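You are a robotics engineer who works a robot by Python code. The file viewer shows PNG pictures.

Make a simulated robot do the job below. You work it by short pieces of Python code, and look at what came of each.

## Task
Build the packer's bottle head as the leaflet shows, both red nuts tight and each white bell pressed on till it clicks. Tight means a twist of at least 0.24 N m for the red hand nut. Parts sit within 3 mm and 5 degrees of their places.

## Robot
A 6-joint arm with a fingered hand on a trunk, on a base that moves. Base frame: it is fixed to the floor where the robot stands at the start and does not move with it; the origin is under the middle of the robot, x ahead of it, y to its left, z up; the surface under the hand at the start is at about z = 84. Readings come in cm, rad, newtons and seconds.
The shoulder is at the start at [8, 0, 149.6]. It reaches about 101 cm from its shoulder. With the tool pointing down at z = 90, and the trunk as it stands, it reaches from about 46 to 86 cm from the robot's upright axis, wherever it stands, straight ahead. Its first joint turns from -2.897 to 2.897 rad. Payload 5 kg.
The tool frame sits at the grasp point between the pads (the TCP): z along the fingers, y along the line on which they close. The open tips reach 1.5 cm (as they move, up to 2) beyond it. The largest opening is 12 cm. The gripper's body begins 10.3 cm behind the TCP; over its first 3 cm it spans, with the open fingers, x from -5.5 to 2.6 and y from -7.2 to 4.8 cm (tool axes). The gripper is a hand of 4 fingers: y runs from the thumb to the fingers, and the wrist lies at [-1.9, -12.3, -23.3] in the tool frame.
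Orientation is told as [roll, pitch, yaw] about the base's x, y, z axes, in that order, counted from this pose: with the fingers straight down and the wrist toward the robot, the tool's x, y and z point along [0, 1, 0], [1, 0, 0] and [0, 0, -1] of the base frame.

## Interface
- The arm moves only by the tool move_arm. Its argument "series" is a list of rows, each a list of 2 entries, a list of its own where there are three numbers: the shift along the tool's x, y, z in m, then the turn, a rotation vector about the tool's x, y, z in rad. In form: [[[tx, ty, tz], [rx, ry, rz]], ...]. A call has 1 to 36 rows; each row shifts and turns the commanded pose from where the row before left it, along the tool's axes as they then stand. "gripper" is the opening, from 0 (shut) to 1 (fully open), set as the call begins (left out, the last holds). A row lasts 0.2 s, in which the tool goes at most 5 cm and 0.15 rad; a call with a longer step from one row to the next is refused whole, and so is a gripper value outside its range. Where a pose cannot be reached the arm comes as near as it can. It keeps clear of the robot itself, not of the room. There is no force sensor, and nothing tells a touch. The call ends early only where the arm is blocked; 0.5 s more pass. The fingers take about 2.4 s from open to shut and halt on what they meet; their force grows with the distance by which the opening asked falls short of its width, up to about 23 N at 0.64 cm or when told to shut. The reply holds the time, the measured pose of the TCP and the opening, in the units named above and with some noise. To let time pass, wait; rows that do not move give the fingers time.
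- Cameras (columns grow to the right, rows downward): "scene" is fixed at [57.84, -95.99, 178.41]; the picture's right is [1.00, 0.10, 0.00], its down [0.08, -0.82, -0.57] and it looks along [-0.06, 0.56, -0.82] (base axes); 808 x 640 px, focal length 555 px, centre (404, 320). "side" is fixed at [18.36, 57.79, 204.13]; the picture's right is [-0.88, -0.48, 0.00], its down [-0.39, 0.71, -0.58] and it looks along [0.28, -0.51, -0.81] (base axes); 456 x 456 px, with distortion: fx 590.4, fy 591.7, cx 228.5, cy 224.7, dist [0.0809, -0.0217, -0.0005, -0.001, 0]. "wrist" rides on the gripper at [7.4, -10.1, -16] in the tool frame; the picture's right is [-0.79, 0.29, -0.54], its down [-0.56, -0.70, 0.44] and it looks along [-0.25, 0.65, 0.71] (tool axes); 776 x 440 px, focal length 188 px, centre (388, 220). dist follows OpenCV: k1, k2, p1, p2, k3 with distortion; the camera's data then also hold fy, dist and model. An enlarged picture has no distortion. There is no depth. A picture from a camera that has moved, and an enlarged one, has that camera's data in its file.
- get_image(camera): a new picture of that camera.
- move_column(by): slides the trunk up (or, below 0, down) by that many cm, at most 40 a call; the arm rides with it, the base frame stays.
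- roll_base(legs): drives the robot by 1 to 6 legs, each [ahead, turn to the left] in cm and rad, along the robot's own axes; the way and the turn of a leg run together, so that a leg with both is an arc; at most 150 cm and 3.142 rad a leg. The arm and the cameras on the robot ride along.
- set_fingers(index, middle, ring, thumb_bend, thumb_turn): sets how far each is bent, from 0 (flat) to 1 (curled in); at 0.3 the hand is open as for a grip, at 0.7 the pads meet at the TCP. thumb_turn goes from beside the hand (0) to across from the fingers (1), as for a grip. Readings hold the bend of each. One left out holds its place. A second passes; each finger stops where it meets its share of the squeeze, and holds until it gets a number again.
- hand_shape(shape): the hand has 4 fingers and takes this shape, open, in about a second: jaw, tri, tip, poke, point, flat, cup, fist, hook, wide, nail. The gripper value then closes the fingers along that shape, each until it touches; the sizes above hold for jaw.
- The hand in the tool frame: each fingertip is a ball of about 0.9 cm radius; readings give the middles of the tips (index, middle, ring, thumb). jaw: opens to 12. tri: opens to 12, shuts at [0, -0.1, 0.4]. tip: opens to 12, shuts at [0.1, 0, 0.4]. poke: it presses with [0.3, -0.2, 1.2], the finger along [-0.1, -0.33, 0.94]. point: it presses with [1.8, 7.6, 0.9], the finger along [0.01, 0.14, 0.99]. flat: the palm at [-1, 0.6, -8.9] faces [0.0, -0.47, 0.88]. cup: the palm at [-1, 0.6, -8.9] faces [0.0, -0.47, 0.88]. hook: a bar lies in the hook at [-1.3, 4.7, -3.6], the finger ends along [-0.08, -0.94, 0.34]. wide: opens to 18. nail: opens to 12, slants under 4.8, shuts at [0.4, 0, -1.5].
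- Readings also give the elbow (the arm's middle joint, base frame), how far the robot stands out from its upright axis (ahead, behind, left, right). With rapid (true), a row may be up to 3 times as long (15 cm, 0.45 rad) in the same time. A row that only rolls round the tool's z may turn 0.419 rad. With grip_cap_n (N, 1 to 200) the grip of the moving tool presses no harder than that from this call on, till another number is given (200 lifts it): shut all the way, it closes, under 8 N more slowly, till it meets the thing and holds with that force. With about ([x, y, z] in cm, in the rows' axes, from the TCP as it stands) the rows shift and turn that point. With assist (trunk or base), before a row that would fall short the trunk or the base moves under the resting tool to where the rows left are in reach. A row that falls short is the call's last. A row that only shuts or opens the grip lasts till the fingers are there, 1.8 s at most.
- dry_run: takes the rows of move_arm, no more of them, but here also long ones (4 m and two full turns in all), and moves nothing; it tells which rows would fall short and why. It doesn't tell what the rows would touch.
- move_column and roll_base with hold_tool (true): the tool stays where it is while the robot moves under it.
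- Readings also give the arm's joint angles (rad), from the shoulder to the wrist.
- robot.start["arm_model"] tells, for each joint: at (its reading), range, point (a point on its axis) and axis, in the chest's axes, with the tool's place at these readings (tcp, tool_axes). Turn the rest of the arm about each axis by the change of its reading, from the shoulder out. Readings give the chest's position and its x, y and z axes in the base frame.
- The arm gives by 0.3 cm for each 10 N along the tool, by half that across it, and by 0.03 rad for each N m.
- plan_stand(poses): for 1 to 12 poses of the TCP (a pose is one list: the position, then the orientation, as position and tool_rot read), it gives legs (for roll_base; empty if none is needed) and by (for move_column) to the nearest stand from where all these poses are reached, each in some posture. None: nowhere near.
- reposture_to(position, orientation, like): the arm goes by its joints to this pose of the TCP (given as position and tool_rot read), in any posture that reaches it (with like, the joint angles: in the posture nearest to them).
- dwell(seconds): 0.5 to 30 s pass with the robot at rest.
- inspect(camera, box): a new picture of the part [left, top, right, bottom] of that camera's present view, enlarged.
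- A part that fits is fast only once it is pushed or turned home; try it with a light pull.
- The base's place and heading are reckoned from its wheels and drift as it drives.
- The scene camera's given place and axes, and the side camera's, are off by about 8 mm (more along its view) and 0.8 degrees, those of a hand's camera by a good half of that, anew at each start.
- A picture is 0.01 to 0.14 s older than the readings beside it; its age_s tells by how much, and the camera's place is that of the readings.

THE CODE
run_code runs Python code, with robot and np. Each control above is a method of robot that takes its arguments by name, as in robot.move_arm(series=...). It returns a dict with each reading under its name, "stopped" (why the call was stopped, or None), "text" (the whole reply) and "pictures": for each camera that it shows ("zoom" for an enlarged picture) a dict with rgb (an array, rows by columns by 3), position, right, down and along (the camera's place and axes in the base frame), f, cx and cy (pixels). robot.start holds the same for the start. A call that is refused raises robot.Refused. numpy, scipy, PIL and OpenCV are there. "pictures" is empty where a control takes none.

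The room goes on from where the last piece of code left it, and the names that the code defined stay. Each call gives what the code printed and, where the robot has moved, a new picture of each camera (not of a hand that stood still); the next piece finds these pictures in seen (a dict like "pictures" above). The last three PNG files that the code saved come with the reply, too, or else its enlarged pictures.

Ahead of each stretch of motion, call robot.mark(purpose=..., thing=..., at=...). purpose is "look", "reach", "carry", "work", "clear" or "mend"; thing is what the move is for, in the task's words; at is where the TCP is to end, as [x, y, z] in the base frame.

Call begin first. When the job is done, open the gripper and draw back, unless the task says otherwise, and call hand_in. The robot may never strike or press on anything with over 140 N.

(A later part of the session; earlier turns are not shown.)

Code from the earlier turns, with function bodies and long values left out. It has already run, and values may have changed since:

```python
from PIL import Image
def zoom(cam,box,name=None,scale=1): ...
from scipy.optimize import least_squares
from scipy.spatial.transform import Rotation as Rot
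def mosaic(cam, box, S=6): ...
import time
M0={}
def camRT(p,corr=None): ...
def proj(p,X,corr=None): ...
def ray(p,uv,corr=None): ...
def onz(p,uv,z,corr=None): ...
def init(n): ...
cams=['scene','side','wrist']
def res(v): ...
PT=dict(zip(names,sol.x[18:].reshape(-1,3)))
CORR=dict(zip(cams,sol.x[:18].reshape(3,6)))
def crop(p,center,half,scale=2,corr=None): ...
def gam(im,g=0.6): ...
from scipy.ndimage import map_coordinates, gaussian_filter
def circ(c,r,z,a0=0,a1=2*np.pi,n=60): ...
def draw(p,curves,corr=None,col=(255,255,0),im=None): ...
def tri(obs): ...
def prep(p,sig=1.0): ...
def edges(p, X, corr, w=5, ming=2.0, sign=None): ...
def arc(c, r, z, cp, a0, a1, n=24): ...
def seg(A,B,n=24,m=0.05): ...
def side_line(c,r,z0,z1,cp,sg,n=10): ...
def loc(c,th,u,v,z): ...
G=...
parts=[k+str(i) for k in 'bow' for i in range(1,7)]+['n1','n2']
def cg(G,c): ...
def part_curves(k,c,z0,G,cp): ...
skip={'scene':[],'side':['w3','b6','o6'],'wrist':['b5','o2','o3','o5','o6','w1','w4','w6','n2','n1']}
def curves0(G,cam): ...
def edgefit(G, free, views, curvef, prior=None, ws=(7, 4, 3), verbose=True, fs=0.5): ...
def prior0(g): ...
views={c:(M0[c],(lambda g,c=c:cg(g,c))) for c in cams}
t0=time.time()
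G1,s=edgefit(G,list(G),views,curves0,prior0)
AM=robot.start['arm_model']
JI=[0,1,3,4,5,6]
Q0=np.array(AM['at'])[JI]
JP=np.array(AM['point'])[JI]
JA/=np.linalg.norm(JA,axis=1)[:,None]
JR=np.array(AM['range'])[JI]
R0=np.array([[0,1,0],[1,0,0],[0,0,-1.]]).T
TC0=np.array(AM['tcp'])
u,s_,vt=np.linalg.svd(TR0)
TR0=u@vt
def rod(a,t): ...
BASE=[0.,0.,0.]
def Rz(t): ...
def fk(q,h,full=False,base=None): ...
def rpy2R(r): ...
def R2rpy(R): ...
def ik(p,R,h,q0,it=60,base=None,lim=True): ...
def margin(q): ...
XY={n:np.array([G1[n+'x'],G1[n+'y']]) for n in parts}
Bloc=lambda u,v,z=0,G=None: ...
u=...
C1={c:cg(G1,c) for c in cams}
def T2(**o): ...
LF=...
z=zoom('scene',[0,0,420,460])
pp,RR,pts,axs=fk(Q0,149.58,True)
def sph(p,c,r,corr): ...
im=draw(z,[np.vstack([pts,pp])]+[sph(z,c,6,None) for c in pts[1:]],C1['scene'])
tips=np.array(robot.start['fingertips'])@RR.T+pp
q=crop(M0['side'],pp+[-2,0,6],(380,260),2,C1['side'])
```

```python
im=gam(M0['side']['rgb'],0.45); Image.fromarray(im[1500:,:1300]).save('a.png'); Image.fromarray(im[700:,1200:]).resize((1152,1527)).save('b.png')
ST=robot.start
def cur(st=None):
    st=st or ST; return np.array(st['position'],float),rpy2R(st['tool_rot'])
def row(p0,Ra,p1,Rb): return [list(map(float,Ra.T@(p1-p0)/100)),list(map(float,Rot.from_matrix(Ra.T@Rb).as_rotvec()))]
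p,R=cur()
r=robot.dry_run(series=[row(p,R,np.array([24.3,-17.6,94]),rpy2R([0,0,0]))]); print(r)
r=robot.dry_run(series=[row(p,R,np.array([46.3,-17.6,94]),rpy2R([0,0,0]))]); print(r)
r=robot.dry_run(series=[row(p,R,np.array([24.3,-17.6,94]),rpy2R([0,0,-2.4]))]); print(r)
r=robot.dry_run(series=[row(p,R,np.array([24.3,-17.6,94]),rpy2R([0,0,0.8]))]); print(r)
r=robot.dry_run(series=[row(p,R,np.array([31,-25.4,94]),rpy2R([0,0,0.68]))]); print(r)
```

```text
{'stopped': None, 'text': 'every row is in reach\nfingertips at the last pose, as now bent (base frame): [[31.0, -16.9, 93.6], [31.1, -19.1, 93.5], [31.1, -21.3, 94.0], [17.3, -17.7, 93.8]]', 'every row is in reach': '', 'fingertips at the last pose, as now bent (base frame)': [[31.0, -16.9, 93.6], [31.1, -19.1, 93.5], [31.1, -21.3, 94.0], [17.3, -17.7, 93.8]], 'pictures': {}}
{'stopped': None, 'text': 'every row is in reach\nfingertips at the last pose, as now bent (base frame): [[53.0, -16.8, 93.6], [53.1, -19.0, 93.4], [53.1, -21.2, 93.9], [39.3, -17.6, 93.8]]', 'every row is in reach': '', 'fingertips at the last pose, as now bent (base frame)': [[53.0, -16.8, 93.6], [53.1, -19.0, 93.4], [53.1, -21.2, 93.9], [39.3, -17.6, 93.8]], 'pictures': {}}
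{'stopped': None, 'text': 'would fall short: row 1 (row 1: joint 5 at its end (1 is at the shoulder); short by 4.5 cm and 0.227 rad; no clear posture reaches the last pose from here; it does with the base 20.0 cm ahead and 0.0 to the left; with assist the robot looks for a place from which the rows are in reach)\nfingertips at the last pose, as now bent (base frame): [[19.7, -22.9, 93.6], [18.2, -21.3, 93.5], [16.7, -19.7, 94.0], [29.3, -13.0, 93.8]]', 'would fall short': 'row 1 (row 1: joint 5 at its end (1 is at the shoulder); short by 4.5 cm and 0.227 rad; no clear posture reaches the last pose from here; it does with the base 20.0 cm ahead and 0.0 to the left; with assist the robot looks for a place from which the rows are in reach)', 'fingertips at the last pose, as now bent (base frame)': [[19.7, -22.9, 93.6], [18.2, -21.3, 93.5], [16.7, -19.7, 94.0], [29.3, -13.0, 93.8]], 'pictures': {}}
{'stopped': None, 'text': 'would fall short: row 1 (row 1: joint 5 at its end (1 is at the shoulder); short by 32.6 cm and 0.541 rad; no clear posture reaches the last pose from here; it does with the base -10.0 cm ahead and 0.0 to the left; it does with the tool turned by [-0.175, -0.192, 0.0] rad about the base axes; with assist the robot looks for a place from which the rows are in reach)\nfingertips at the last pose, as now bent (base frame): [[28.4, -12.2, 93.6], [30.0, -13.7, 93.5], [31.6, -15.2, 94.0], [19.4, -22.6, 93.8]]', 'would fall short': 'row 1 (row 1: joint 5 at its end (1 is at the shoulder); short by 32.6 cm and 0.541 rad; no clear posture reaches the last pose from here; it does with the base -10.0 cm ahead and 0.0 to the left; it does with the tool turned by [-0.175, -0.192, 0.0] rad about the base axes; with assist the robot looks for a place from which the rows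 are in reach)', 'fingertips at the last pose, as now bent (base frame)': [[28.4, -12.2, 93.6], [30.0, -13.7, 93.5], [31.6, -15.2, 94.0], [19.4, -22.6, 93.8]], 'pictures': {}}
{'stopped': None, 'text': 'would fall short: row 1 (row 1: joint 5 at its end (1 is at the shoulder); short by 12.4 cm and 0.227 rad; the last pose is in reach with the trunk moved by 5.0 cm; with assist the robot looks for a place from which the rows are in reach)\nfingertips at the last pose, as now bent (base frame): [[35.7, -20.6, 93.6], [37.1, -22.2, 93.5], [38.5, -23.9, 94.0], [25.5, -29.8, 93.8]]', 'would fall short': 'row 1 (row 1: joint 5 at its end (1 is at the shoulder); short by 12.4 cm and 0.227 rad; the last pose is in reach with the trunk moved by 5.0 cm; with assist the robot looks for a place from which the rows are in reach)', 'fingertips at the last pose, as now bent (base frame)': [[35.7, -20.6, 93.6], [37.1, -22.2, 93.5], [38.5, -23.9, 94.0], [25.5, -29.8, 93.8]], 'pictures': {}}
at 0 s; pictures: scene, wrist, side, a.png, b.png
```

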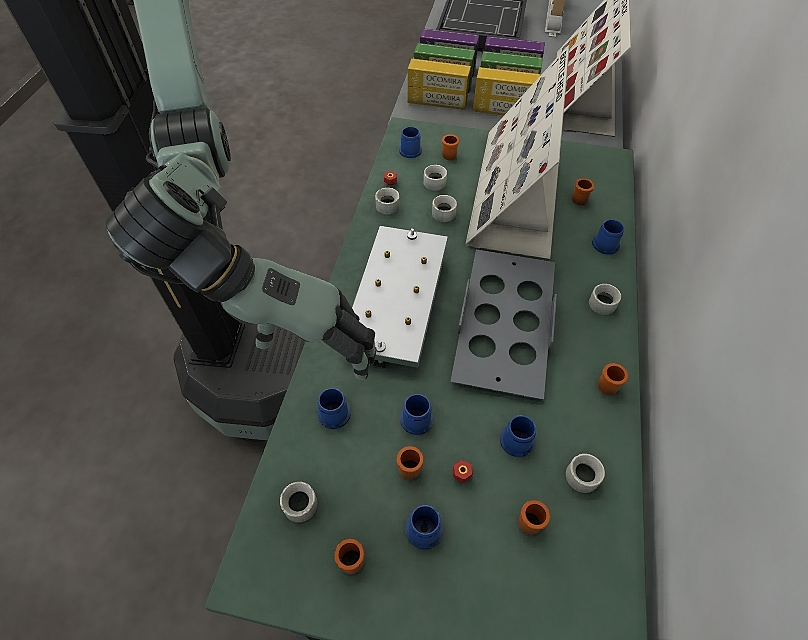

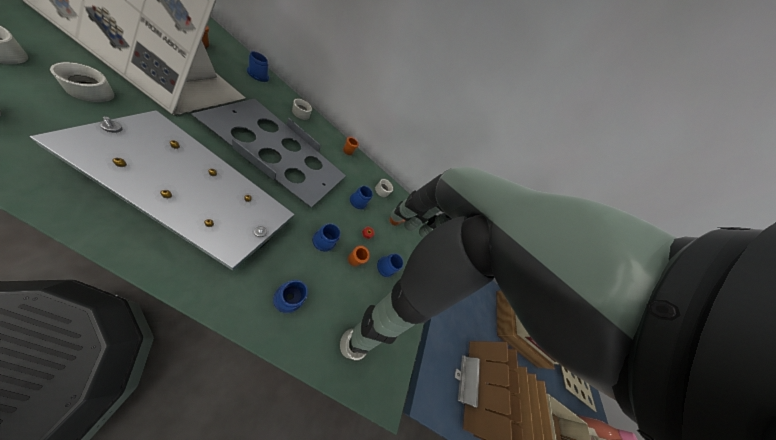

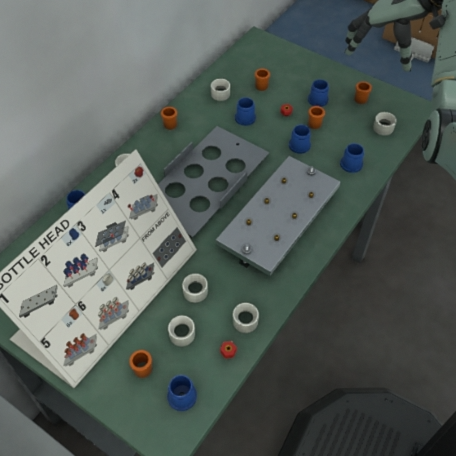

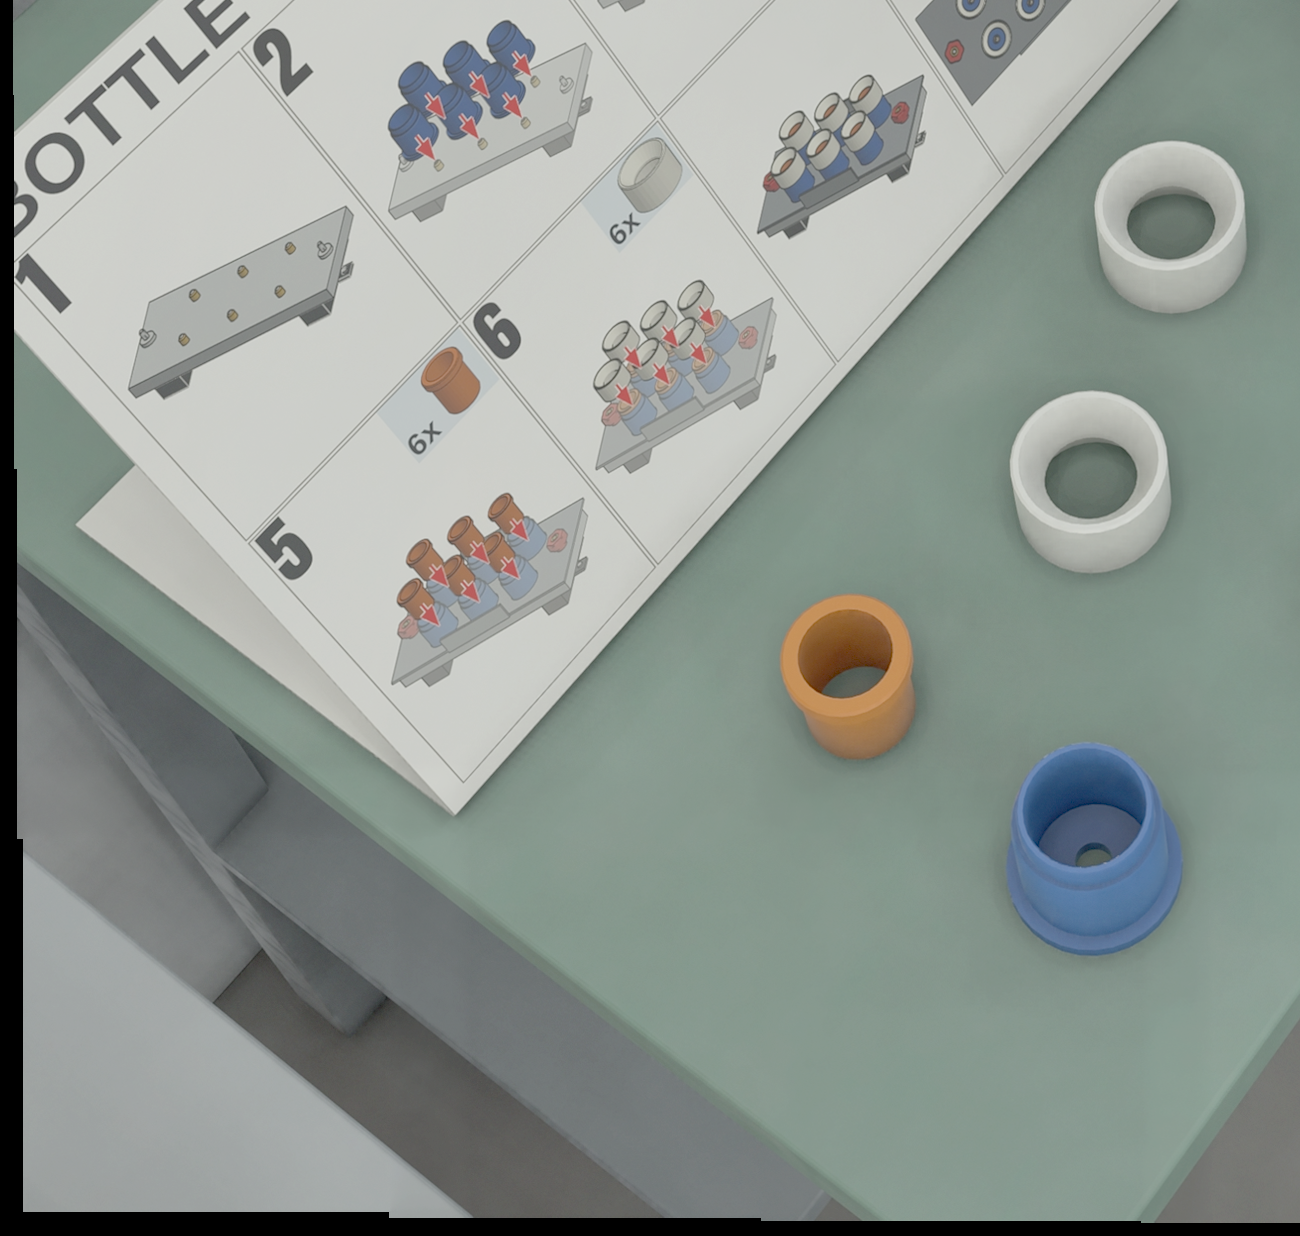

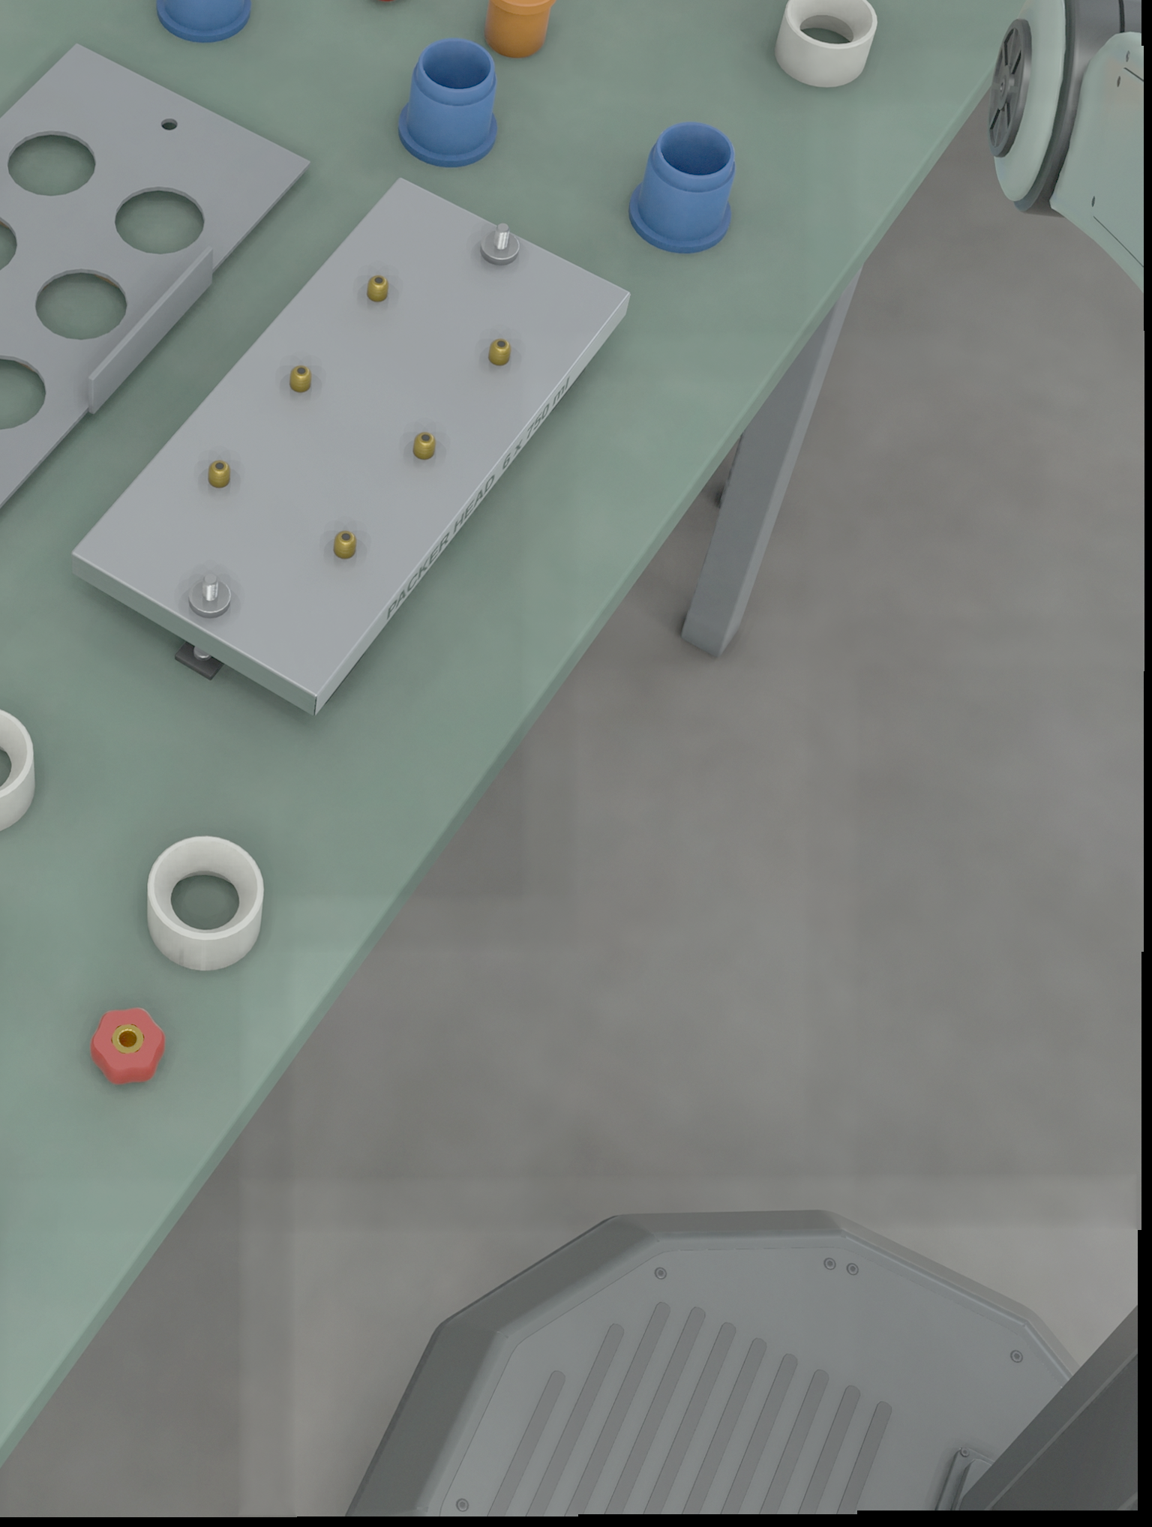

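```python
S=M0['side'];cs=C1['side']
foot=onz(S,(345,1035+1500),0,cs); print('back leg foot',foot)
c,d=ray(S,(215,845+1500),cs); t=((foot[:2]-c[:2])@d[:2])/(d[:2]@d[:2]); sh=c+t*d; print('shelf at leg',sh); print('shelf front?',onz(S,(828,1200+1500),sh[2],cs))
print('front -y leg foot',onz(S,(1200+715/0.75,700+657/0.75),0,cs),onz(S,(1200+683/0.75,700+637/0.75),0,cs))
for uv in [(615,1215),(825,1210),(440,1325),(1030,1310)]: print('base rim z=20',onz(S,(1200+uv[0]/.75,700+uv[1]/.75),20,cs))
TH=-0.112; TO=np.array([26.861,-86.351])
def tloc(p): d=np.array(p)[...,:2]-TO; return np.stack([d[...,0]*np.cos(TH)+d[...,1]*np.sin(TH),-d[...,0]*np.sin(TH)+d[...,1]*np.cos(TH)],-1)
print(tloc(foot),tloc(onz(S,(828,1200+1500),sh[2],cs)),tloc(onz(S,(1200+715/0.75,700+657/0.75),0,cs)),tloc([0,0]),tloc([41,37.7]))
# obstacles
top1=LF['top0']+LF['fb1']-LF['fb0']
def quadpts(A,B,C_,D,n=28,m=40):
    a=np.linspace(0,1,n)[:,None,None];b=np.linspace(0,1,m)[None,:,None]
    return ((A*(1-a)+B*a)*(1-b)+(D*(1-a)+C_*a)*b).reshape(-1,3)
st0=LF['fb0']+0.65*(LF['top0']-LF['fb0']); dv=LF['fb1']-LF['fb0']
LEAF=np.vstack([quadpts(LF['fb0'],LF['top0'],top1,LF['fb1'],40,60),quadpts(LF['fb0'],LF['bb0'],LF['bb1'],LF['fb1'],20,40),quadpts(st0+dv*.2,LF['bb0']+dv*.2,LF['bb0']+dv*.8,st0+dv*.8,20,30)])
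from scipy.spatial import cKDTree
KL=cKDTree(LEAF)
def lin(a,b,ra,rb,n): t=np.linspace(0,1,n)[:,None]; return np.c_[np.array(a)*(1-t)+np.array(b)*t,ra*(1-t)+rb*t]
def hand_sph(gap=7.):
    y=gap/2+0.9
    s=[lin([-1.9,-12.3,-23.3],[-1.9,-6,-15],5.5,3.8,5),lin([0,-5,-13.5],[0,2.5,-9.5],2.8,2.3,5),lin([-3.5,-5,-13.5],[-3.5,2.5,-9.5],2.5,2.3,5),lin([7.4,-10.1,-16],[7.6,-11.5,-17.6],1.8,2.3,2),
       lin([0,-4,-11],[0,-y-1,-4.5],1.9,1.3,5),lin([0,-y-1,-4.5],[0,-y,0.4],1.2,0.95,5)]
    for x in (0.8,-1.4,-3.6): s+=[lin([x,3.3,-9],[x,y+1.8,-4.3],1.2,1.1,4),lin([x,y+1.8,-4.3],[x,y,0.5],1.1,0.95,5)]
    return np.vstack(s)
def body(q,h,base=None,gap=7.):
    p,R,pts,axs=fk(q,h,True,base); hs=hand_sph(gap)
    el2=pts[3]-axs[3]*((pts[3]-pts[2])@axs[3])
    arm=np.vstack([lin(pts[1],pts[2],6,6,9),lin(el2,pts[4],5.2,5.2,10),lin(pts[4],pts[4],6.2,6.2,1)])
    return arm,np.c_[hs[:,:3]@R.T+p,hs[:,3]]
def clear_env(q,h,base=None,gap=7.):
    arm,hand=body(q,h,base,gap); A=np.vstack([arm,hand])
    leaf=(KL.query(A[:,:3])[0]-A[:,3]).min(); wall=(66-tloc(A)[:,0]-A[:,3]).min()
    over=tloc(arm)[:,0]+arm[:,3]>0; tab=(arm[over,2]-arm[over,3]-84.4).min() if over.any() else 99
    return leaf,wall,tab
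def solve(p,R,h,base=None,q0=None):
    b=BASE if base is None else base
    if q0 is None:
        w=p+R@np.array([-1.944,-12.297,-23.295]); sx=np.array([b[0]+8*np.cos(b[2]),b[1]+8*np.sin(b[2])])
        az=np.arctan2(w[1]-sx[1],w[0]-sx[0]); dy=(np.arctan2(R[1,1],R[0,1])-az+np.pi)%(2*np.pi)-np.pi
        q0=[-(az-b[2]),0.9,1.1,0.6*np.sin(dy),-1.3,-0.8*dy]
    return ik(p,R,h,q0,base=base)
for n,z in (('b6',89.2),('o6',89.0)):
  for bx in (14,18,22,26):
    best=[]
    for h in (140,148,156):
        for yaw in np.arange(-1.8,1.81,0.3):
            q,e=solve(np.r_[XY[n],z],rpy2R([0,0,yaw]),h,[bx,0,0])
            if e<0.01: c=clear_env(q,h,[bx,0,0]); best.append((round(min(c),1),h,round(yaw,1),round(margin(q),2),np.round(c,1)))
    print(n,bx,sorted(best,key=lambda t:-t[0])[:3])
```

```text
back leg foot [100.436  29.279   0.   ]
shelf at leg [100.332  28.981  29.526]
shelf front? [63.39  28.482 29.526]
front -y leg foot [ 33.595 -81.9    -0.   ] [ 36.954 -82.514   0.   ]
base rim z=20 [ 20.943 -20.437  20.   ]
base rim z=20 [  7.906 -28.052  20.   ]
base rim z=20 [28.57  -7.185 20.   ]
base rim z=20 [ -7.187 -28.117  20.   ]
[ 60.191 123.128] [ 23.465 118.196] [6.195 5.176] [-36.344  82.808] [  0.186 124.854]
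b6 14 [(np.float64(-1.4), 140, np.float64(0.9), np.float64(0.55), array([-1.4,  0.1, 21.9])), (np.float64(-1.4), 148, np.float64(0.6), np.float64(0.49), array([-1.4, -0.6, 21.9])), (np.float64(-1.8), 156, np.float64(0.0), np.float64(0.33), array([-1.8, -0.1, 21.9]))]
b6 18 [(np.float64(-0.6), 148, np.float64(0.9), np.float64(0.56), array([-0.6,  0.1, 21.9])), (np.float64(-1.2), 156, np.float64(-0.9), np.float64(0.52), array([-1.2,  1.5, 21.9])), (np.float64(-1.3), 140, np.float64(1.2), np.float64(0.55), array([-1.3,  1.2, 21.9]))]
b6 22 [(np.float64(0.1), 156, np.float64(0.9), np.float64(0.38), array([ 1.6,  0.1, 21.9])), (np.float64(-0.1), 148, np.float64(1.2), np.float64(0.58), array([-0.1,  1.2, 21.9])), (np.float64(-0.9), 156, np.float64(-1.2), np.float64(0.62), array([-0.9,  2.9, 21.9]))]
b6 26 [(np.float64(1.2), 156, np.float64(1.2), np.float64(0.41), array([ 2.8,  1.2, 21.9])), (np.float64(-0.2), 156, np.float64(-1.5), np.float64(0.61), array([-0.2, -0.1, 21.9])), (np.float64(-0.5), 156, np.float64(0.9), np.float64(0.79), array([-0.5,  0.1, 21.9]))]
o6 14 [(np.float64(-1.5), 148, np.float64(1.2), np.float64(0.42), array([-1.5,  7.7, 21.7])), (np.float64(-2.0), 140, np.float64(1.5), np.float64(0.43), array([-2. ,  5.3, 21.7])), (np.float64(-2.6), 140, np.float64(-1.5), np.float64(0.36), array([-2.6,  6.3, 21.7]))]
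o6 18 [(np.float64(-0.8), 148, np.float64(1.5), np.float64(0.47), array([-0.8,  5.3, 21.7])), (np.float64(-1.9), 148, np.float64(-1.5), np.float64(0.45), array([-1.9,  6.3, 21.7])), (np.float64(-2.1), 140, np.float64(1.8), np.float64(0.36), array([-2.1,  1.8, 21.7]))]
o6 22 [(np.float64(-0.5), 148, np.float64(1.8), np.float64(0.44), array([-0.5,  1.8, 21.7])), (np.float64(-1.3), 148, np.float64(-1.8), np.float64(0.28), array([-1.3,  2.8, 21.7])), (np.float64(-1.6), 156, np.float64(1.2), np.float64(0.74), array([-1.6,  7.7, 21.7]))]
o6 26 [(np.float64(1.8), 156, np.float64(1.8), np.float64(0.34), array([ 2.8,  1.8, 21.7])), (np.float64(-0.9), 156, np.float64(1.5), np.float64(0.63), array([-0.9,  5.3, 21.7])), (np.float64(-1.8), 156, np.float64(-1.5), np.float64(0.44), array([-1.8,  6.3, 21.7]))]
at 0 s; pictures: none, as the robot has not moved
```

```python
from scipy.optimize import minimize
def Rt(yaw,a=0.,b=0.):
    # yaw about the vertical, then a about tool x, b about tool y
    return rpy2R([0,0,yaw])@Rot.from_rotvec([a,b,0]).as_matrix()
def score(x,n,z,base,tmax):
    yaw,a,b,h=x; h=min(h,156)
    q,e=solve(np.r_[XY[n],z],Rt(yaw,a,b),h,base)
    if e>0.01: return 10+e
    c=clear_env(q,h,base)
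    return -min(c)+40*max(0,np.hypot(a,b)-tmax)+30*max(0,0.25-margin(q))
for n,z in (('o6',89.0),('b6',89.2)):
  for base in ([16,0,0],[20,0,0],[24,0,0],[20,-8,0]):
    for tmax in (0.0,0.2,0.35):
        out=[]
        for y0 in (1.4,0.6,-1.3):
            s=minimize(score,[y0,0,0,146],args=(n,z,base,tmax),method='Nelder-Mead',options=dict(initial_simplex=np.array([y0,0,0,146])+np.vstack([np.zeros(4),np.diag([.3,.15,.15,6])]),maxfev=150))
            out.append((round(-s.fun,1),np.round(s.x,2).tolist()))
        print(n,base,tmax,sorted(out)[::-1][:2])
```

```text
o6 [16, 0, 0] 0.0 [(np.float64(0.3), [1.37, 0.0, -0.0, 148.92]), (np.float64(0.2), [1.36, 0.0, 0.0, 148.93])]
o6 [16, 0, 0] 0.2 [(np.float64(1.7), [1.72, 0.2, -0.02, 144.38]), (np.float64(0.9), [-1.37, 0.19, -0.06, 149.56])]
o6 [16, 0, 0] 0.35 [(np.float64(2.4), [1.92, 0.35, -0.04, 145.85]), (np.float64(1.6), [-1.2, 0.3, -0.19, 145.51])]
o6 [20, 0, 0] 0.0 [(np.float64(1.6), [1.7, 0.0, -0.0, 148.87]), (np.float64(0.4), [1.33, -0.0, -0.0, 160.15])]
o6 [20, 0, 0] 0.2 [(np.float64(3.1), [1.8, 0.2, 0.01, 149.91]), (np.float64(2.0), [-1.79, 0.18, -0.07, 150.25])]
o6 [20, 0, 0] 0.35 [(np.float64(3.2), [1.82, 0.21, -0.03, 151.69]), (np.float64(2.8), [-1.48, 0.32, -0.14, 152.94])]
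o6 [24, 0, 0] 0.0 [(np.float64(2.8), [1.71, -0.0, 0.0, 155.02]), (np.float64(0.3), [-1.77, 0.0, -0.0, 153.65])]
o6 [24, 0, 0] 0.2 [(np.float64(3.2), [1.6, 0.07, 0.05, 156.58]), (np.float64(2.3), [-1.66, 0.17, -0.11, 156.46])]
o6 [24, 0, 0] 0.35 [(np.float64(3.4), [1.83, 0.26, 0.02, 159.84]), (np.float64(2.8), [-1.47, 0.19, -0.18, 157.26])]
o6 [20, -8, 0] 0.0 [(np.float64(1.5), [1.65, -0.0, 0.0, 149.51]), (np.float64(0.3), [1.31, 0.0, -0.0, 155.68])]
o6 [20, -8, 0] 0.2 [(np.float64(2.9), [1.92, 0.18, -0.03, 148.41]), (np.float64(1.2), [-1.57, 0.19, -0.07, 148.51])]
o6 [20, -8, 0] 0.35 [(np.float64(2.9), [1.92, 0.18, -0.03, 148.41]), (np.float64(2.6), [-1.56, 0.33, -0.12, 149.38])]
b6 [16, 0, 0] 0.0 [(np.float64(0.9), [1.12, 0.0, 0.0, 141.43]), (np.float64(0.6), [1.02, 0.0, 0.0, 143.77])]
b6 [16, 0, 0] 0.2 [(np.float64(2.2), [-1.16, 0.2, -0.02, 149.26]), (np.float64(2.0), [1.29, 0.17, -0.1, 143.29])]
b6 [16, 0, 0] 0.35 [(np.float64(2.8), [1.43, 0.31, -0.16, 145.12]), (np.float64(2.1), [1.3, 0.18, -0.1, 143.14])]
b6 [20, 0, 0] 0.0 [(np.float64(1.3), [1.24, -0.0, 0.0, 146.56]), (np.float64(1.1), [1.14, 0.0, 0.0, 148.89])]
b6 [20, 0, 0] 0.2 [(np.float64(3.0), [1.46, 0.12, -0.15, 150.12]), (np.float64(2.5), [-1.19, 0.15, -0.02, 155.99])]
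b6 [20, 0, 0] 0.35 [(np.float64(3.6), [1.61, 0.25, -0.22, 152.67]), (np.float64(2.5), [-1.19, 0.15, -0.01, 156.03])]
b6 [24, 0, 0] 0.0 [(np.float64(1.4), [1.3, 0.0, 0.0, 151.09]), (np.float64(1.4), [1.3, 0.0, 0.0, 150.69])]
b6 [24, 0, 0] 0.2 [(np.float64(3.2), [1.52, -0.01, -0.2, 154.84]), (np.float64(2.9), [1.42, -0.15, -0.13, 151.42])]
b6 [24, 0, 0] 0.35 [(np.float64(3.2), [1.52, -0.03, -0.2, 154.5]), (np.float64(2.8), [1.39, -0.34, -0.1, 146.1])]
b6 [20, -8, 0] 0.0 [(np.float64(1.4), [1.3, -0.0, -0.0, 146.7]), (np.float64(1.4), [1.3, -0.0, -0.0, 146.32])]
b6 [20, -8, 0] 0.2 [(np.float64(3.2), [1.51, -0.05, -0.19, 150.56]), (np.float64(3.1), [1.49, 0.0, -0.2, 152.03])]
b6 [20, -8, 0] 0.35 [(np.float64(3.4), [1.56, 0.13, -0.21, 152.87]), (np.float64(3.4), [1.51, -0.26, -0.23, 131.14])]
at 0 s; pictures: none, as the robot has not moved
```

```python
print('wall at floor',tloc(onz(S,(215,2500),0,cs)),tloc(onz(S,(262,2450),0,cs)))
ZT=G1['zt']; ZB=G1['Bz']
DIM={'b':(2.53,5.82),'o':(2.23,5.01),'w':(2.82,3.48),'n':(1.75,2.43)}
OBJ={n:[XY[n][0],XY[n][1],ZT,*DIM[n[0]]] for n in parts}
for n in ('S1','S2'): OBJ[n]=[*XY[n],ZB,0.5,2.1]
BOX={'base':[G1['Bx'],G1['By'],G1['Bth'],7.7,16.35,ZT,ZB],'plate':[G1['Px'],G1['Py'],G1['Pth'],8.75,17.1,ZT,G1['Pz']]}
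for sg in (-1,1): BOX['tab%d'%sg]=[*loc((G1['Px'],G1['Py']),G1['Pth'],sg*8.94,0,0)[:2],G1['Pth'],0.2,6,G1['Pz']-0.4,G1['Pz']+2.8]
def d_objs(A,skip=()):
    out={}
    for n,(x,y,z0,r,h) in OBJ.items():
        if n in skip: continue
        dr=np.hypot(A[:,0]-x,A[:,1]-y)-r; dz=np.maximum(A[:,2]-z0-h,z0-A[:,2])
        out[n]=(np.hypot(np.maximum(dr,0),np.maximum(dz,0))+np.minimum(np.maximum(dr,dz),0)-A[:,3]).min()
    for n,(x,y,th,a,b,z0,z1) in BOX.items():
        if n in skip: continue
        dx,dy=A[:,0]-x,A[:,1]-y; D=np.stack([abs(dx*np.cos(th)+dy*np.sin(th))-a,abs(-dx*np.sin(th)+dy*np.cos(th))-b,np.maximum(A[:,2]-z1,z0-A[:,2])],1)
        out[n]=(np.linalg.norm(np.maximum(D,0),axis=1)+np.minimum(D.max(1),0)-A[:,3]).min()
    return out
def slerp(Ra,Rb,t): return Ra@Rot.from_rotvec(t*Rot.from_matrix(Ra.T@Rb).as_rotvec()).as_matrix()
def path(wps,v=22.,w=0.68,acc=45.,blend=4.,vend=None,vstart=None):
    # wps: list of (p,R[,blend]) with the start first; gives poses at 0.2 s steps on a rounded path
    P=[np.array(a[0],float) for a in wps]; n=len(P)
    L=[max(np.linalg.norm(P[i+1]-P[i]),np.linalg.norm(Rot.from_matrix(wps[i][1].T@wps[i+1][1]).as_rotvec())*v/w,1e-6) for i in range(n-1)]
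    def at(i,t): return P[i]*(1-t)+P[i+1]*t,slerp(wps[i][1],wps[i+1][1],t)
    bl=[0]+[min(wps[i][2] if len(wps[i])>2 else blend,L[i-1]*(0.5 if i>1 else 0.8),L[i]*(0.5 if i<n-2 else 0.8)) for i in range(1,n-1)]+[0]
    dense=[]
    for i in range(n-1):
        t0,t1=bl[i]/L[i],1-bl[i+1]/L[i]
        for t in np.linspace(t0,t1,max(2,int(L[i]*(t1-t0)*3)+2)): dense.append(at(i,t))
        if i<n-2 and bl[i+1]>0:
            A=at(i,t1);Bm=at(i,1);Cc=at(i+1,bl[i+1]/L[i+1])
            for t in np.linspace(0,1,16)[1:-1]:
                dense.append(((1-t)**2*A[0]+2*t*(1-t)*Bm[0]+t*t*Cc[0],slerp(slerp(A[1],Bm[1],t),slerp(Bm[1],Cc[1],t),t)))
    ds=np.array([max(np.linalg.norm(b[0]-a[0]),np.linalg.norm(Rot.from_matrix(a[1].T@b[1]).as_rotvec())*v/w,1e-7) for a,b in zip(dense[:-1],dense[1:])])
    s=np.r_[0,np.cumsum(ds)]; sm=(s[1:]+s[:-1])/2
    vv=np.minimum(v,np.minimum(np.sqrt(2*acc*sm+1),np.sqrt(2*acc*(s[-1]-sm)+1)))
    if vend: vv=np.minimum(vv,np.sqrt(vend[0]**2+2*acc*np.maximum(s[-1]-sm-vend[1],0)))
    if vstart: vv=np.minimum(vv,np.sqrt(vstart[0]**2+2*acc*np.maximum(sm-vstart[1],0)))
    T=np.r_[0,np.cumsum(ds/vv)]; N=max(1,int(np.ceil(T[-1]/0.2)))
    out=[dense[0]]
    for t in np.linspace(0,T[-1],N+1)[1:]:
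        j=min(np.searchsorted(T,t,side='right')-1,len(ds)-1); f=(t-T[j])/(T[j+1]-T[j])
        out.append((dense[j][0]*(1-f)+dense[j+1][0]*f,slerp(dense[j][1],dense[j+1][1],f)))
    return out
def rows_of(ps): return [row(*a,*b) for a,b in zip(ps[:-1],ps[1:])]
def state_q(st=None):
    st=st or ST; return np.array(st['joint angles'])[JI],st['chest position'][2]
def check(ps,gap=7.,skip=(),held=None,h=None,q=None,base=None,quiet=False):
    q0,h0=state_q(); q=q0 if q is None else q; h=h or h0; worst={}; mm=9;ee=0;dq=0
    for k,(p,R) in enumerate(ps):
        qn,e=ik(p,R,h,q,base=base); dq=max(dq,abs(qn-q).max()) if k else 0; q=qn; mm=min(mm,margin(q)); ee=max(ee,e)
        arm,hand=body(q,h,base,gap); A=np.vstack([arm,hand]); d=d_objs(A,skip); d.update(zip(('leaf','wall','table_arm'),clear_env(q,h,base,gap))); d['table']=(hand[:,2]-hand[:,3]).min()-ZT
        if held is not None:
            H=np.c_[held[:,:3]@R.T+p,held[:,3]]; d.update({'held-'+a:b for a,b in d_objs(H,skip).items()}); d['held-leaf']=(KL.query(H[:,:3])[0]-H[:,3]).min()
        for a,b in d.items():
            if b<worst.get(a,(99,))[0]: worst[a]=(round(float(b),1),k)
    if not quiet: print('rows',len(ps)-1,'ik err %.2f margin %.2f dq %.2f'%(ee,mm,dq),'q',np.round(q,2),sorted(worst.items(),key=lambda t:t[1])[:5])
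    return q,ee,mm,worst
LOG=[]
def upd(r):
    global ST
    ST=r; LOG.append({k:v for k,v in r.items() if k!='pictures'})
    print('t',r['t'],'stopped',r['stopped'],'pos',r['position'],'rot',r['tool_rot'],'gap',r['finger_gap'],'h',r['chest position'][2],'tips',r['fingertips'])
    return r
def run(ps,**kw):
    rs=rows_of(ps)
    for i in range(0,len(rs),36):
        r=upd(robot.move_arm(series=rs[i:i+36],**kw))
        if r['stopped']: print(r['text']); break
    return r
p,R=cur(); Rg=Rt(-0.11)
hov=np.r_[XY['b1'],ZT+5.82+4.0]+Rg@[0.3,0,0]
ps=path([(p,R),(hov+[0,0,6],Rg),(hov,Rg)]); check(ps)
robot.mark(purpose='reach',thing='blue housing',at=[float(a) for a in np.r_[hov[:2],ZT+4.4]])
r=upd(robot.hand_shape(shape='tri')); print(r['text'])
r=run(ps,gripper=0.6); print(r['text'], hov)
```

```text
wall at floor [ 67.743 126.016] [ 67.65  122.386]
rows 8 ik err 0.00 margin 0.20 dq 0.08 q [ 1.21  0.49  1.25  0.57 -1.44 -1.08] [('b1', (3.1, 8)), ('b2', (7.9, 8)), ('table', (8.4, 8)), ('o1', (9.8, 8)), ('base', (10.0, 8))]
t 0.9 stopped None pos [41.86, -57.86, 115.52] rot [-0.001, -0.002, -0.001] gap 11.88 h 149.58 tips [[1.11, 6.83, 0.38], [-1.18, 6.9, 0.46], [-3.29, -0.78, -6.34], [0.06, -7.02, 0.23]]
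t: 0.9
position: [41.86, -57.86, 115.52]
tool_rot: [-0.001, -0.002, -0.001]
finger_gap: 11.88
shape: tri
bend: [0.31, 0.3, 0.94, 0.3, 0.97]
fingertips: [[1.11, 6.83, 0.38], [-1.18, 6.9, 0.46], [-3.29, -0.78, -6.34], [0.06, -7.02, 0.23]]
joint angles: [1.225, 0.822, 0.0, 1.288, 0.621, -1.806, -0.981]
elbow: [19.14, -30.54, 124.82]
trunk travel left (down, up): [-77.5, 6.5]
robot x, y, heading: [-0.28, -0.19, -0.004]
stands out: [51.0, 29.6, 33.8, 65.3]
chest position: [0.03, -0.0, 149.58]
chest axes: [[1.0, 0.0, 0.0], [0.0, 1.0, 0.0002], [0.0, -0.0002, 1.0]]
t 3.0 stopped None pos [40.66, -52.64, 94.01] rot [-0.001, -0.001, -0.107] gap 7.21 h 149.58 tips [[1.1, 4.47, 0.51], [-1.16, 4.48, 0.48], [-3.33, -0.8, -6.47], [0.02, -4.62, 0.47]]
t: 3.0
position: [40.66, -52.64, 94.01]
tool_rot: [-0.001, -0.001, -0.107]
finger_gap: 7.21
shape: tri
bend: [0.46, 0.46, 0.95, 0.46, 0.99]
fingertips: [[1.1, 4.47, 0.51], [-1.16, 4.48, 0.48], [-3.33, -0.8, -6.47], [0.02, -4.62, 0.47]]
joint angles: [1.208, 0.496, 0.0, 1.243, 0.571, -1.433, -1.091]
elbow: [16.11, -21.09, 115.39]
joints allow a turn about the tool's z of: [2.967, -0.873]
trunk travel left (down, up): [-77.5, 6.5]
robot x, y, heading: [-0.28, -0.19, -0.004]
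stands out: [49.0, 29.6, 33.8, 58.8]
chest position: [0.03, 0.01, 149.58]
chest axes: [[1.0, 0.0, 0.0], [0.0, 1.0, 0.0001], [0.0, -0.0001, 1.0]] [ 40.697 -52.352  94.247]
at 3 s; pictures: scene, wrist, side
```

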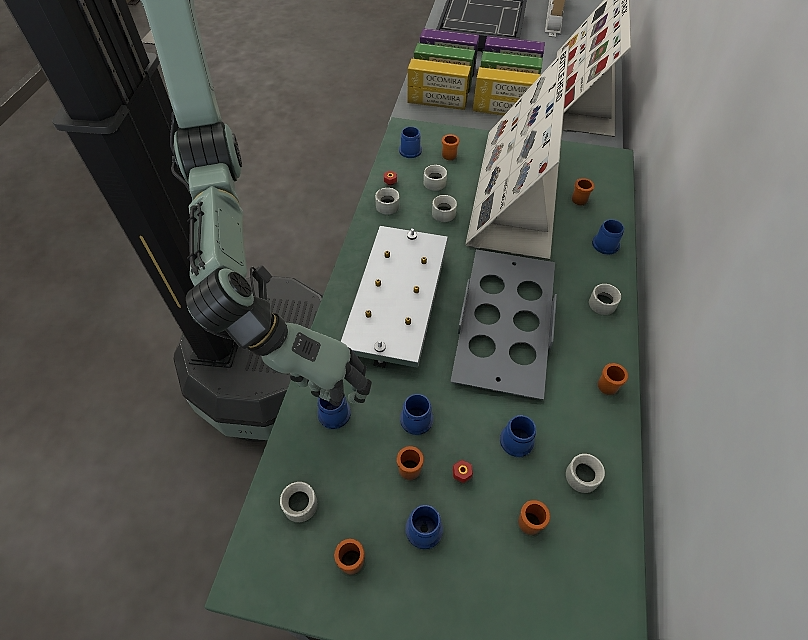

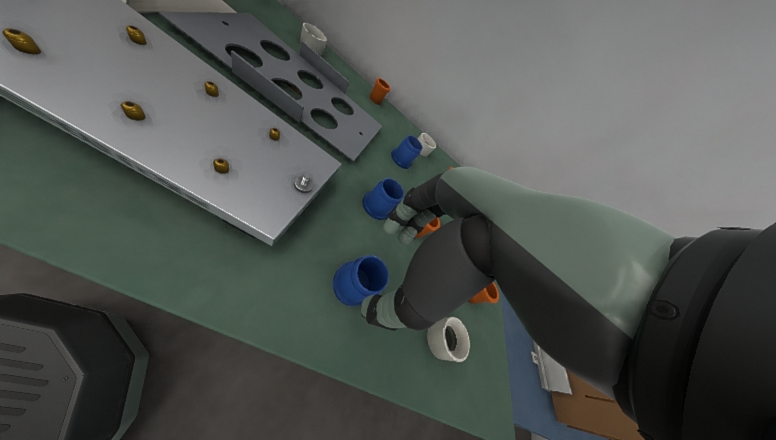

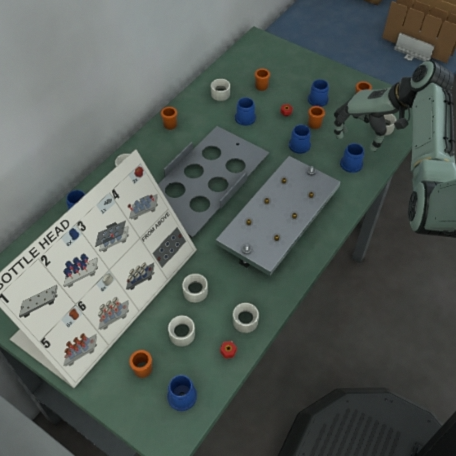

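```python
q,h=state_q(); print('fk',fk(q,h)[0],R2rpy(fk(q,h)[1]),'read',ST['position'])
def hand_sph(gap=7.,shape='tri'):
    y=gap/2+0.93
    s=[lin([-1.9,-12.3,-23.3],[-1.9,-6,-15],5.5,3.8,5),lin([0,-5,-13.5],[0,2.5,-9.5],2.8,2.3,5),lin([-3.5,-5,-13.5],[-3.5,2.5,-9.5],2.5,2.3,5),lin([7.4,-10.1,-16],[7.6,-11.5,-17.6],1.8,2.3,2),
       lin([0,-4,-11],[0,-y-1.3,-4.5],1.9,1.3,5),lin([0,-y-1.3,-4.5],[0,-y,0.45],1.2,1.0,6)]
    for x in (1.1,-1.15): s+=[lin([x,3.3,-9],[x,y+1.8,-4.3],1.2,1.1,4),lin([x,y+1.8,-4.3],[x,y,0.5],1.1,1.0,6)]
    s+=[lin([-3.6,3,-9],[-3.5,1.5,-4.3],1.2,1.1,4),lin([-3.5,1.5,-4.3],[-3.3,-0.8,-6.4],1.1,1,3)]
    return np.vstack(s)
# static map curves for any camera place
ONTABLE=set(parts); PLATE_HOME=True; FREE_N=set('N%d'%i for i in range(1,7)); PLACED={}
def map_curves(cp,G=G1):
    out=[]
    for n in sorted(ONTABLE): out+=part_curves(n[0],XY[n],G['zt'],G,cp)
    for n,(k,c,z0) in PLACED.items(): out+=part_curves(k,c,z0,G,cp)[:2]
    B=lambda u,v,z=None: loc((G['Bx'],G['By']),G['Bth'],u,v,G['Bz'] if z is None else z)
    P=lambda u,v,z=None: loc((G['Px'],G['Py']),G['Pth'],u,v,G['Pz'] if z is None else z)
    for n in sorted(FREE_N): out+=[arc(XY[n],G['Nr'],G['Nz'],cp,-180,150,12)]
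    if PLATE_HOME:
        for i in (-.5,.5):
            for j in (-1,0,1): out+=[arc(P(i*G['pitch'],j*G['pitch']),G['Hr'],G['Pz'],cp,-70,70,16)]
        for F,w,l in ((B,G['Bw']/2,G['Bl']/2),(P,G['Pw']/2,G['Pl']/2)):
            cs_=[F(-w,-l),F(w,-l),F(w,l),F(-w,l)]
            for i in range(4):
                A_,B_=cs_[i],cs_[(i+1)%4]; nrm=np.cross(B_-A_,[0,0,1])
                if nrm@(cp-A_)<0: out+=[seg(A_,B_,20)]
    return out
def occl_spheres(st=None):
    st=st or ST; q,h=state_q(st); p,R=cur(st); hs=hand_sph(st['finger_gap']); arm,_=body(q,h)
    A=np.vstack([arm,np.c_[hs[:,:3]@R.T+p,hs[:,3]]]); A[:,:3]=r2m(A[:,:3]); return A
def visible(X,cp,SP,grow=0.25):
    D=X-cp; L=np.linalg.norm(D,axis=1); D=D/L[:,None]; V=SP[:,:3]-cp; keep=np.linalg.norm(V,axis=1)>SP[:,3]+1.2; V=V[keep]; r=SP[keep,3]+grow
    t=D@V.T; d2=(V**2).sum(1)[None]-t**2
    return ~((d2<r[None]**2)&(t>0)&(t<L[:,None])).any(1)
def infront(p,X,corr):
    R,c=camRT(p,corr); Y=(X-c)@R.T; uv=proj(p,X,corr); H,W=p['rgb'].shape[:2]
    return (Y[:,2]>3)&(uv[:,0]>8)&(uv[:,0]<W-8)&(uv[:,1]>8)&(uv[:,1]<H-8)
# map <-> robot frame
CAL=dict(t=np.zeros(3),r=np.zeros(3),s=1.0,he=C1['wrist'].copy()); PIV=np.array([50,-26,90.])
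def r2m(X,cal=None): cal=cal or CAL; return (np.array(X)-PIV)@Rot.from_rotvec(cal['r']).as_matrix().T*cal['s']+PIV+cal['t']
def m2r(X,cal=None): cal=cal or CAL; return (np.array(X)-PIV-cal['t'])@Rot.from_rotvec(cal['r']).as_matrix()/cal['s']+PIV
def wrist_in_map(p,cal=None):
    cal=cal or CAL; R,c=camRT(p,cal['he']); R=R@Rot.from_rotvec(cal['r']).as_matrix().T; q=dict(p); q.update(position=r2m(c,cal),right=R[0],down=R[1],along=R[2]); return q
def apply_corr(p,corr):
    R,c=camRT(p,corr); q=dict(p); q.update(position=c,right=R[0],down=R[1],along=R[2]); return q
def locate_wrist(pics,ws=(16,8,4,3),SP=None,verbose=True):
    # pics: wrist pictures taken at one pose; gives the camera's pose in the map
    SP=occl_spheres() if SP is None else SP
    ms=[wrist_in_map(p) for p in pics]; cp=ms[0]['position']; cv=map_curves(cp); x=np.zeros(6)
    for m in ms: prep(m)
    for w in ws:
        E=[]
        for m in ms:
            XX=[];UU=[];NN=[]
            for X in cv:
                ok=infront(m,X,x)
                if ok.sum()<3: continue
                ok&=visible(X,cp,SP); i,u,n=edges(m,X,x,w); k=ok[i]; XX.append(X[i[k]]);UU.append(u[k]);NN.append(n[k])
            if XX: E.append((m,np.vstack(XX),np.vstack(UU),np.vstack(NN)))
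        f=lambda x: np.concatenate([((proj(m,X,x)-U)*N).sum(1) for m,X,U,N in E]+[x[:3]/1.0,x[3:]/0.02])
        s=least_squares(f,x,loss='cauchy',f_scale=max(0.4,w/6),x_scale=[1,1,1,.02,.02,.02]); x=s.x
    inl=(abs(s.fun)<0.7).sum(); cov=np.linalg.inv(s.jac.T@s.jac)*0.4**2
    if verbose: print('wrist fit',len(s.fun),'inliers',inl,'median %.2f'%np.median(abs(s.fun)),'corr',x,'sd',np.sqrt(np.diag(cov))[:3])
    return [apply_corr(m,x) for m in ms],cov
W1=mosaic('wrist',[100,0,500,400],S=4)
ms,cov=locate_wrist([W1])
HE=[dict(raw={k:M0['wrist'][k] for k in('position','right','down','along')},map=camRT(M0['wrist'],C1['wrist']),stand=0),dict(raw={k:W1[k] for k in('position','right','down','along')},map=camRT(ms[0]),stand=0)]
Image.fromarray(draw(ms[0],[X for X in map_curves(ms[0]['position']) if infront(ms[0],X,None).all()])).save('a.png')
```

```text
fk [ 40.627 -52.658  94.209] [-0.002 -0.    -0.109] read [40.66, -52.64, 94.01]
wrist fit 624 inliers 530 median 0.20 corr [ 0.015 -0.064  0.024 -0.002  0.001  0.   ] sd [0.004 0.003 0.003]
at 3 s; pictures: a.png
```

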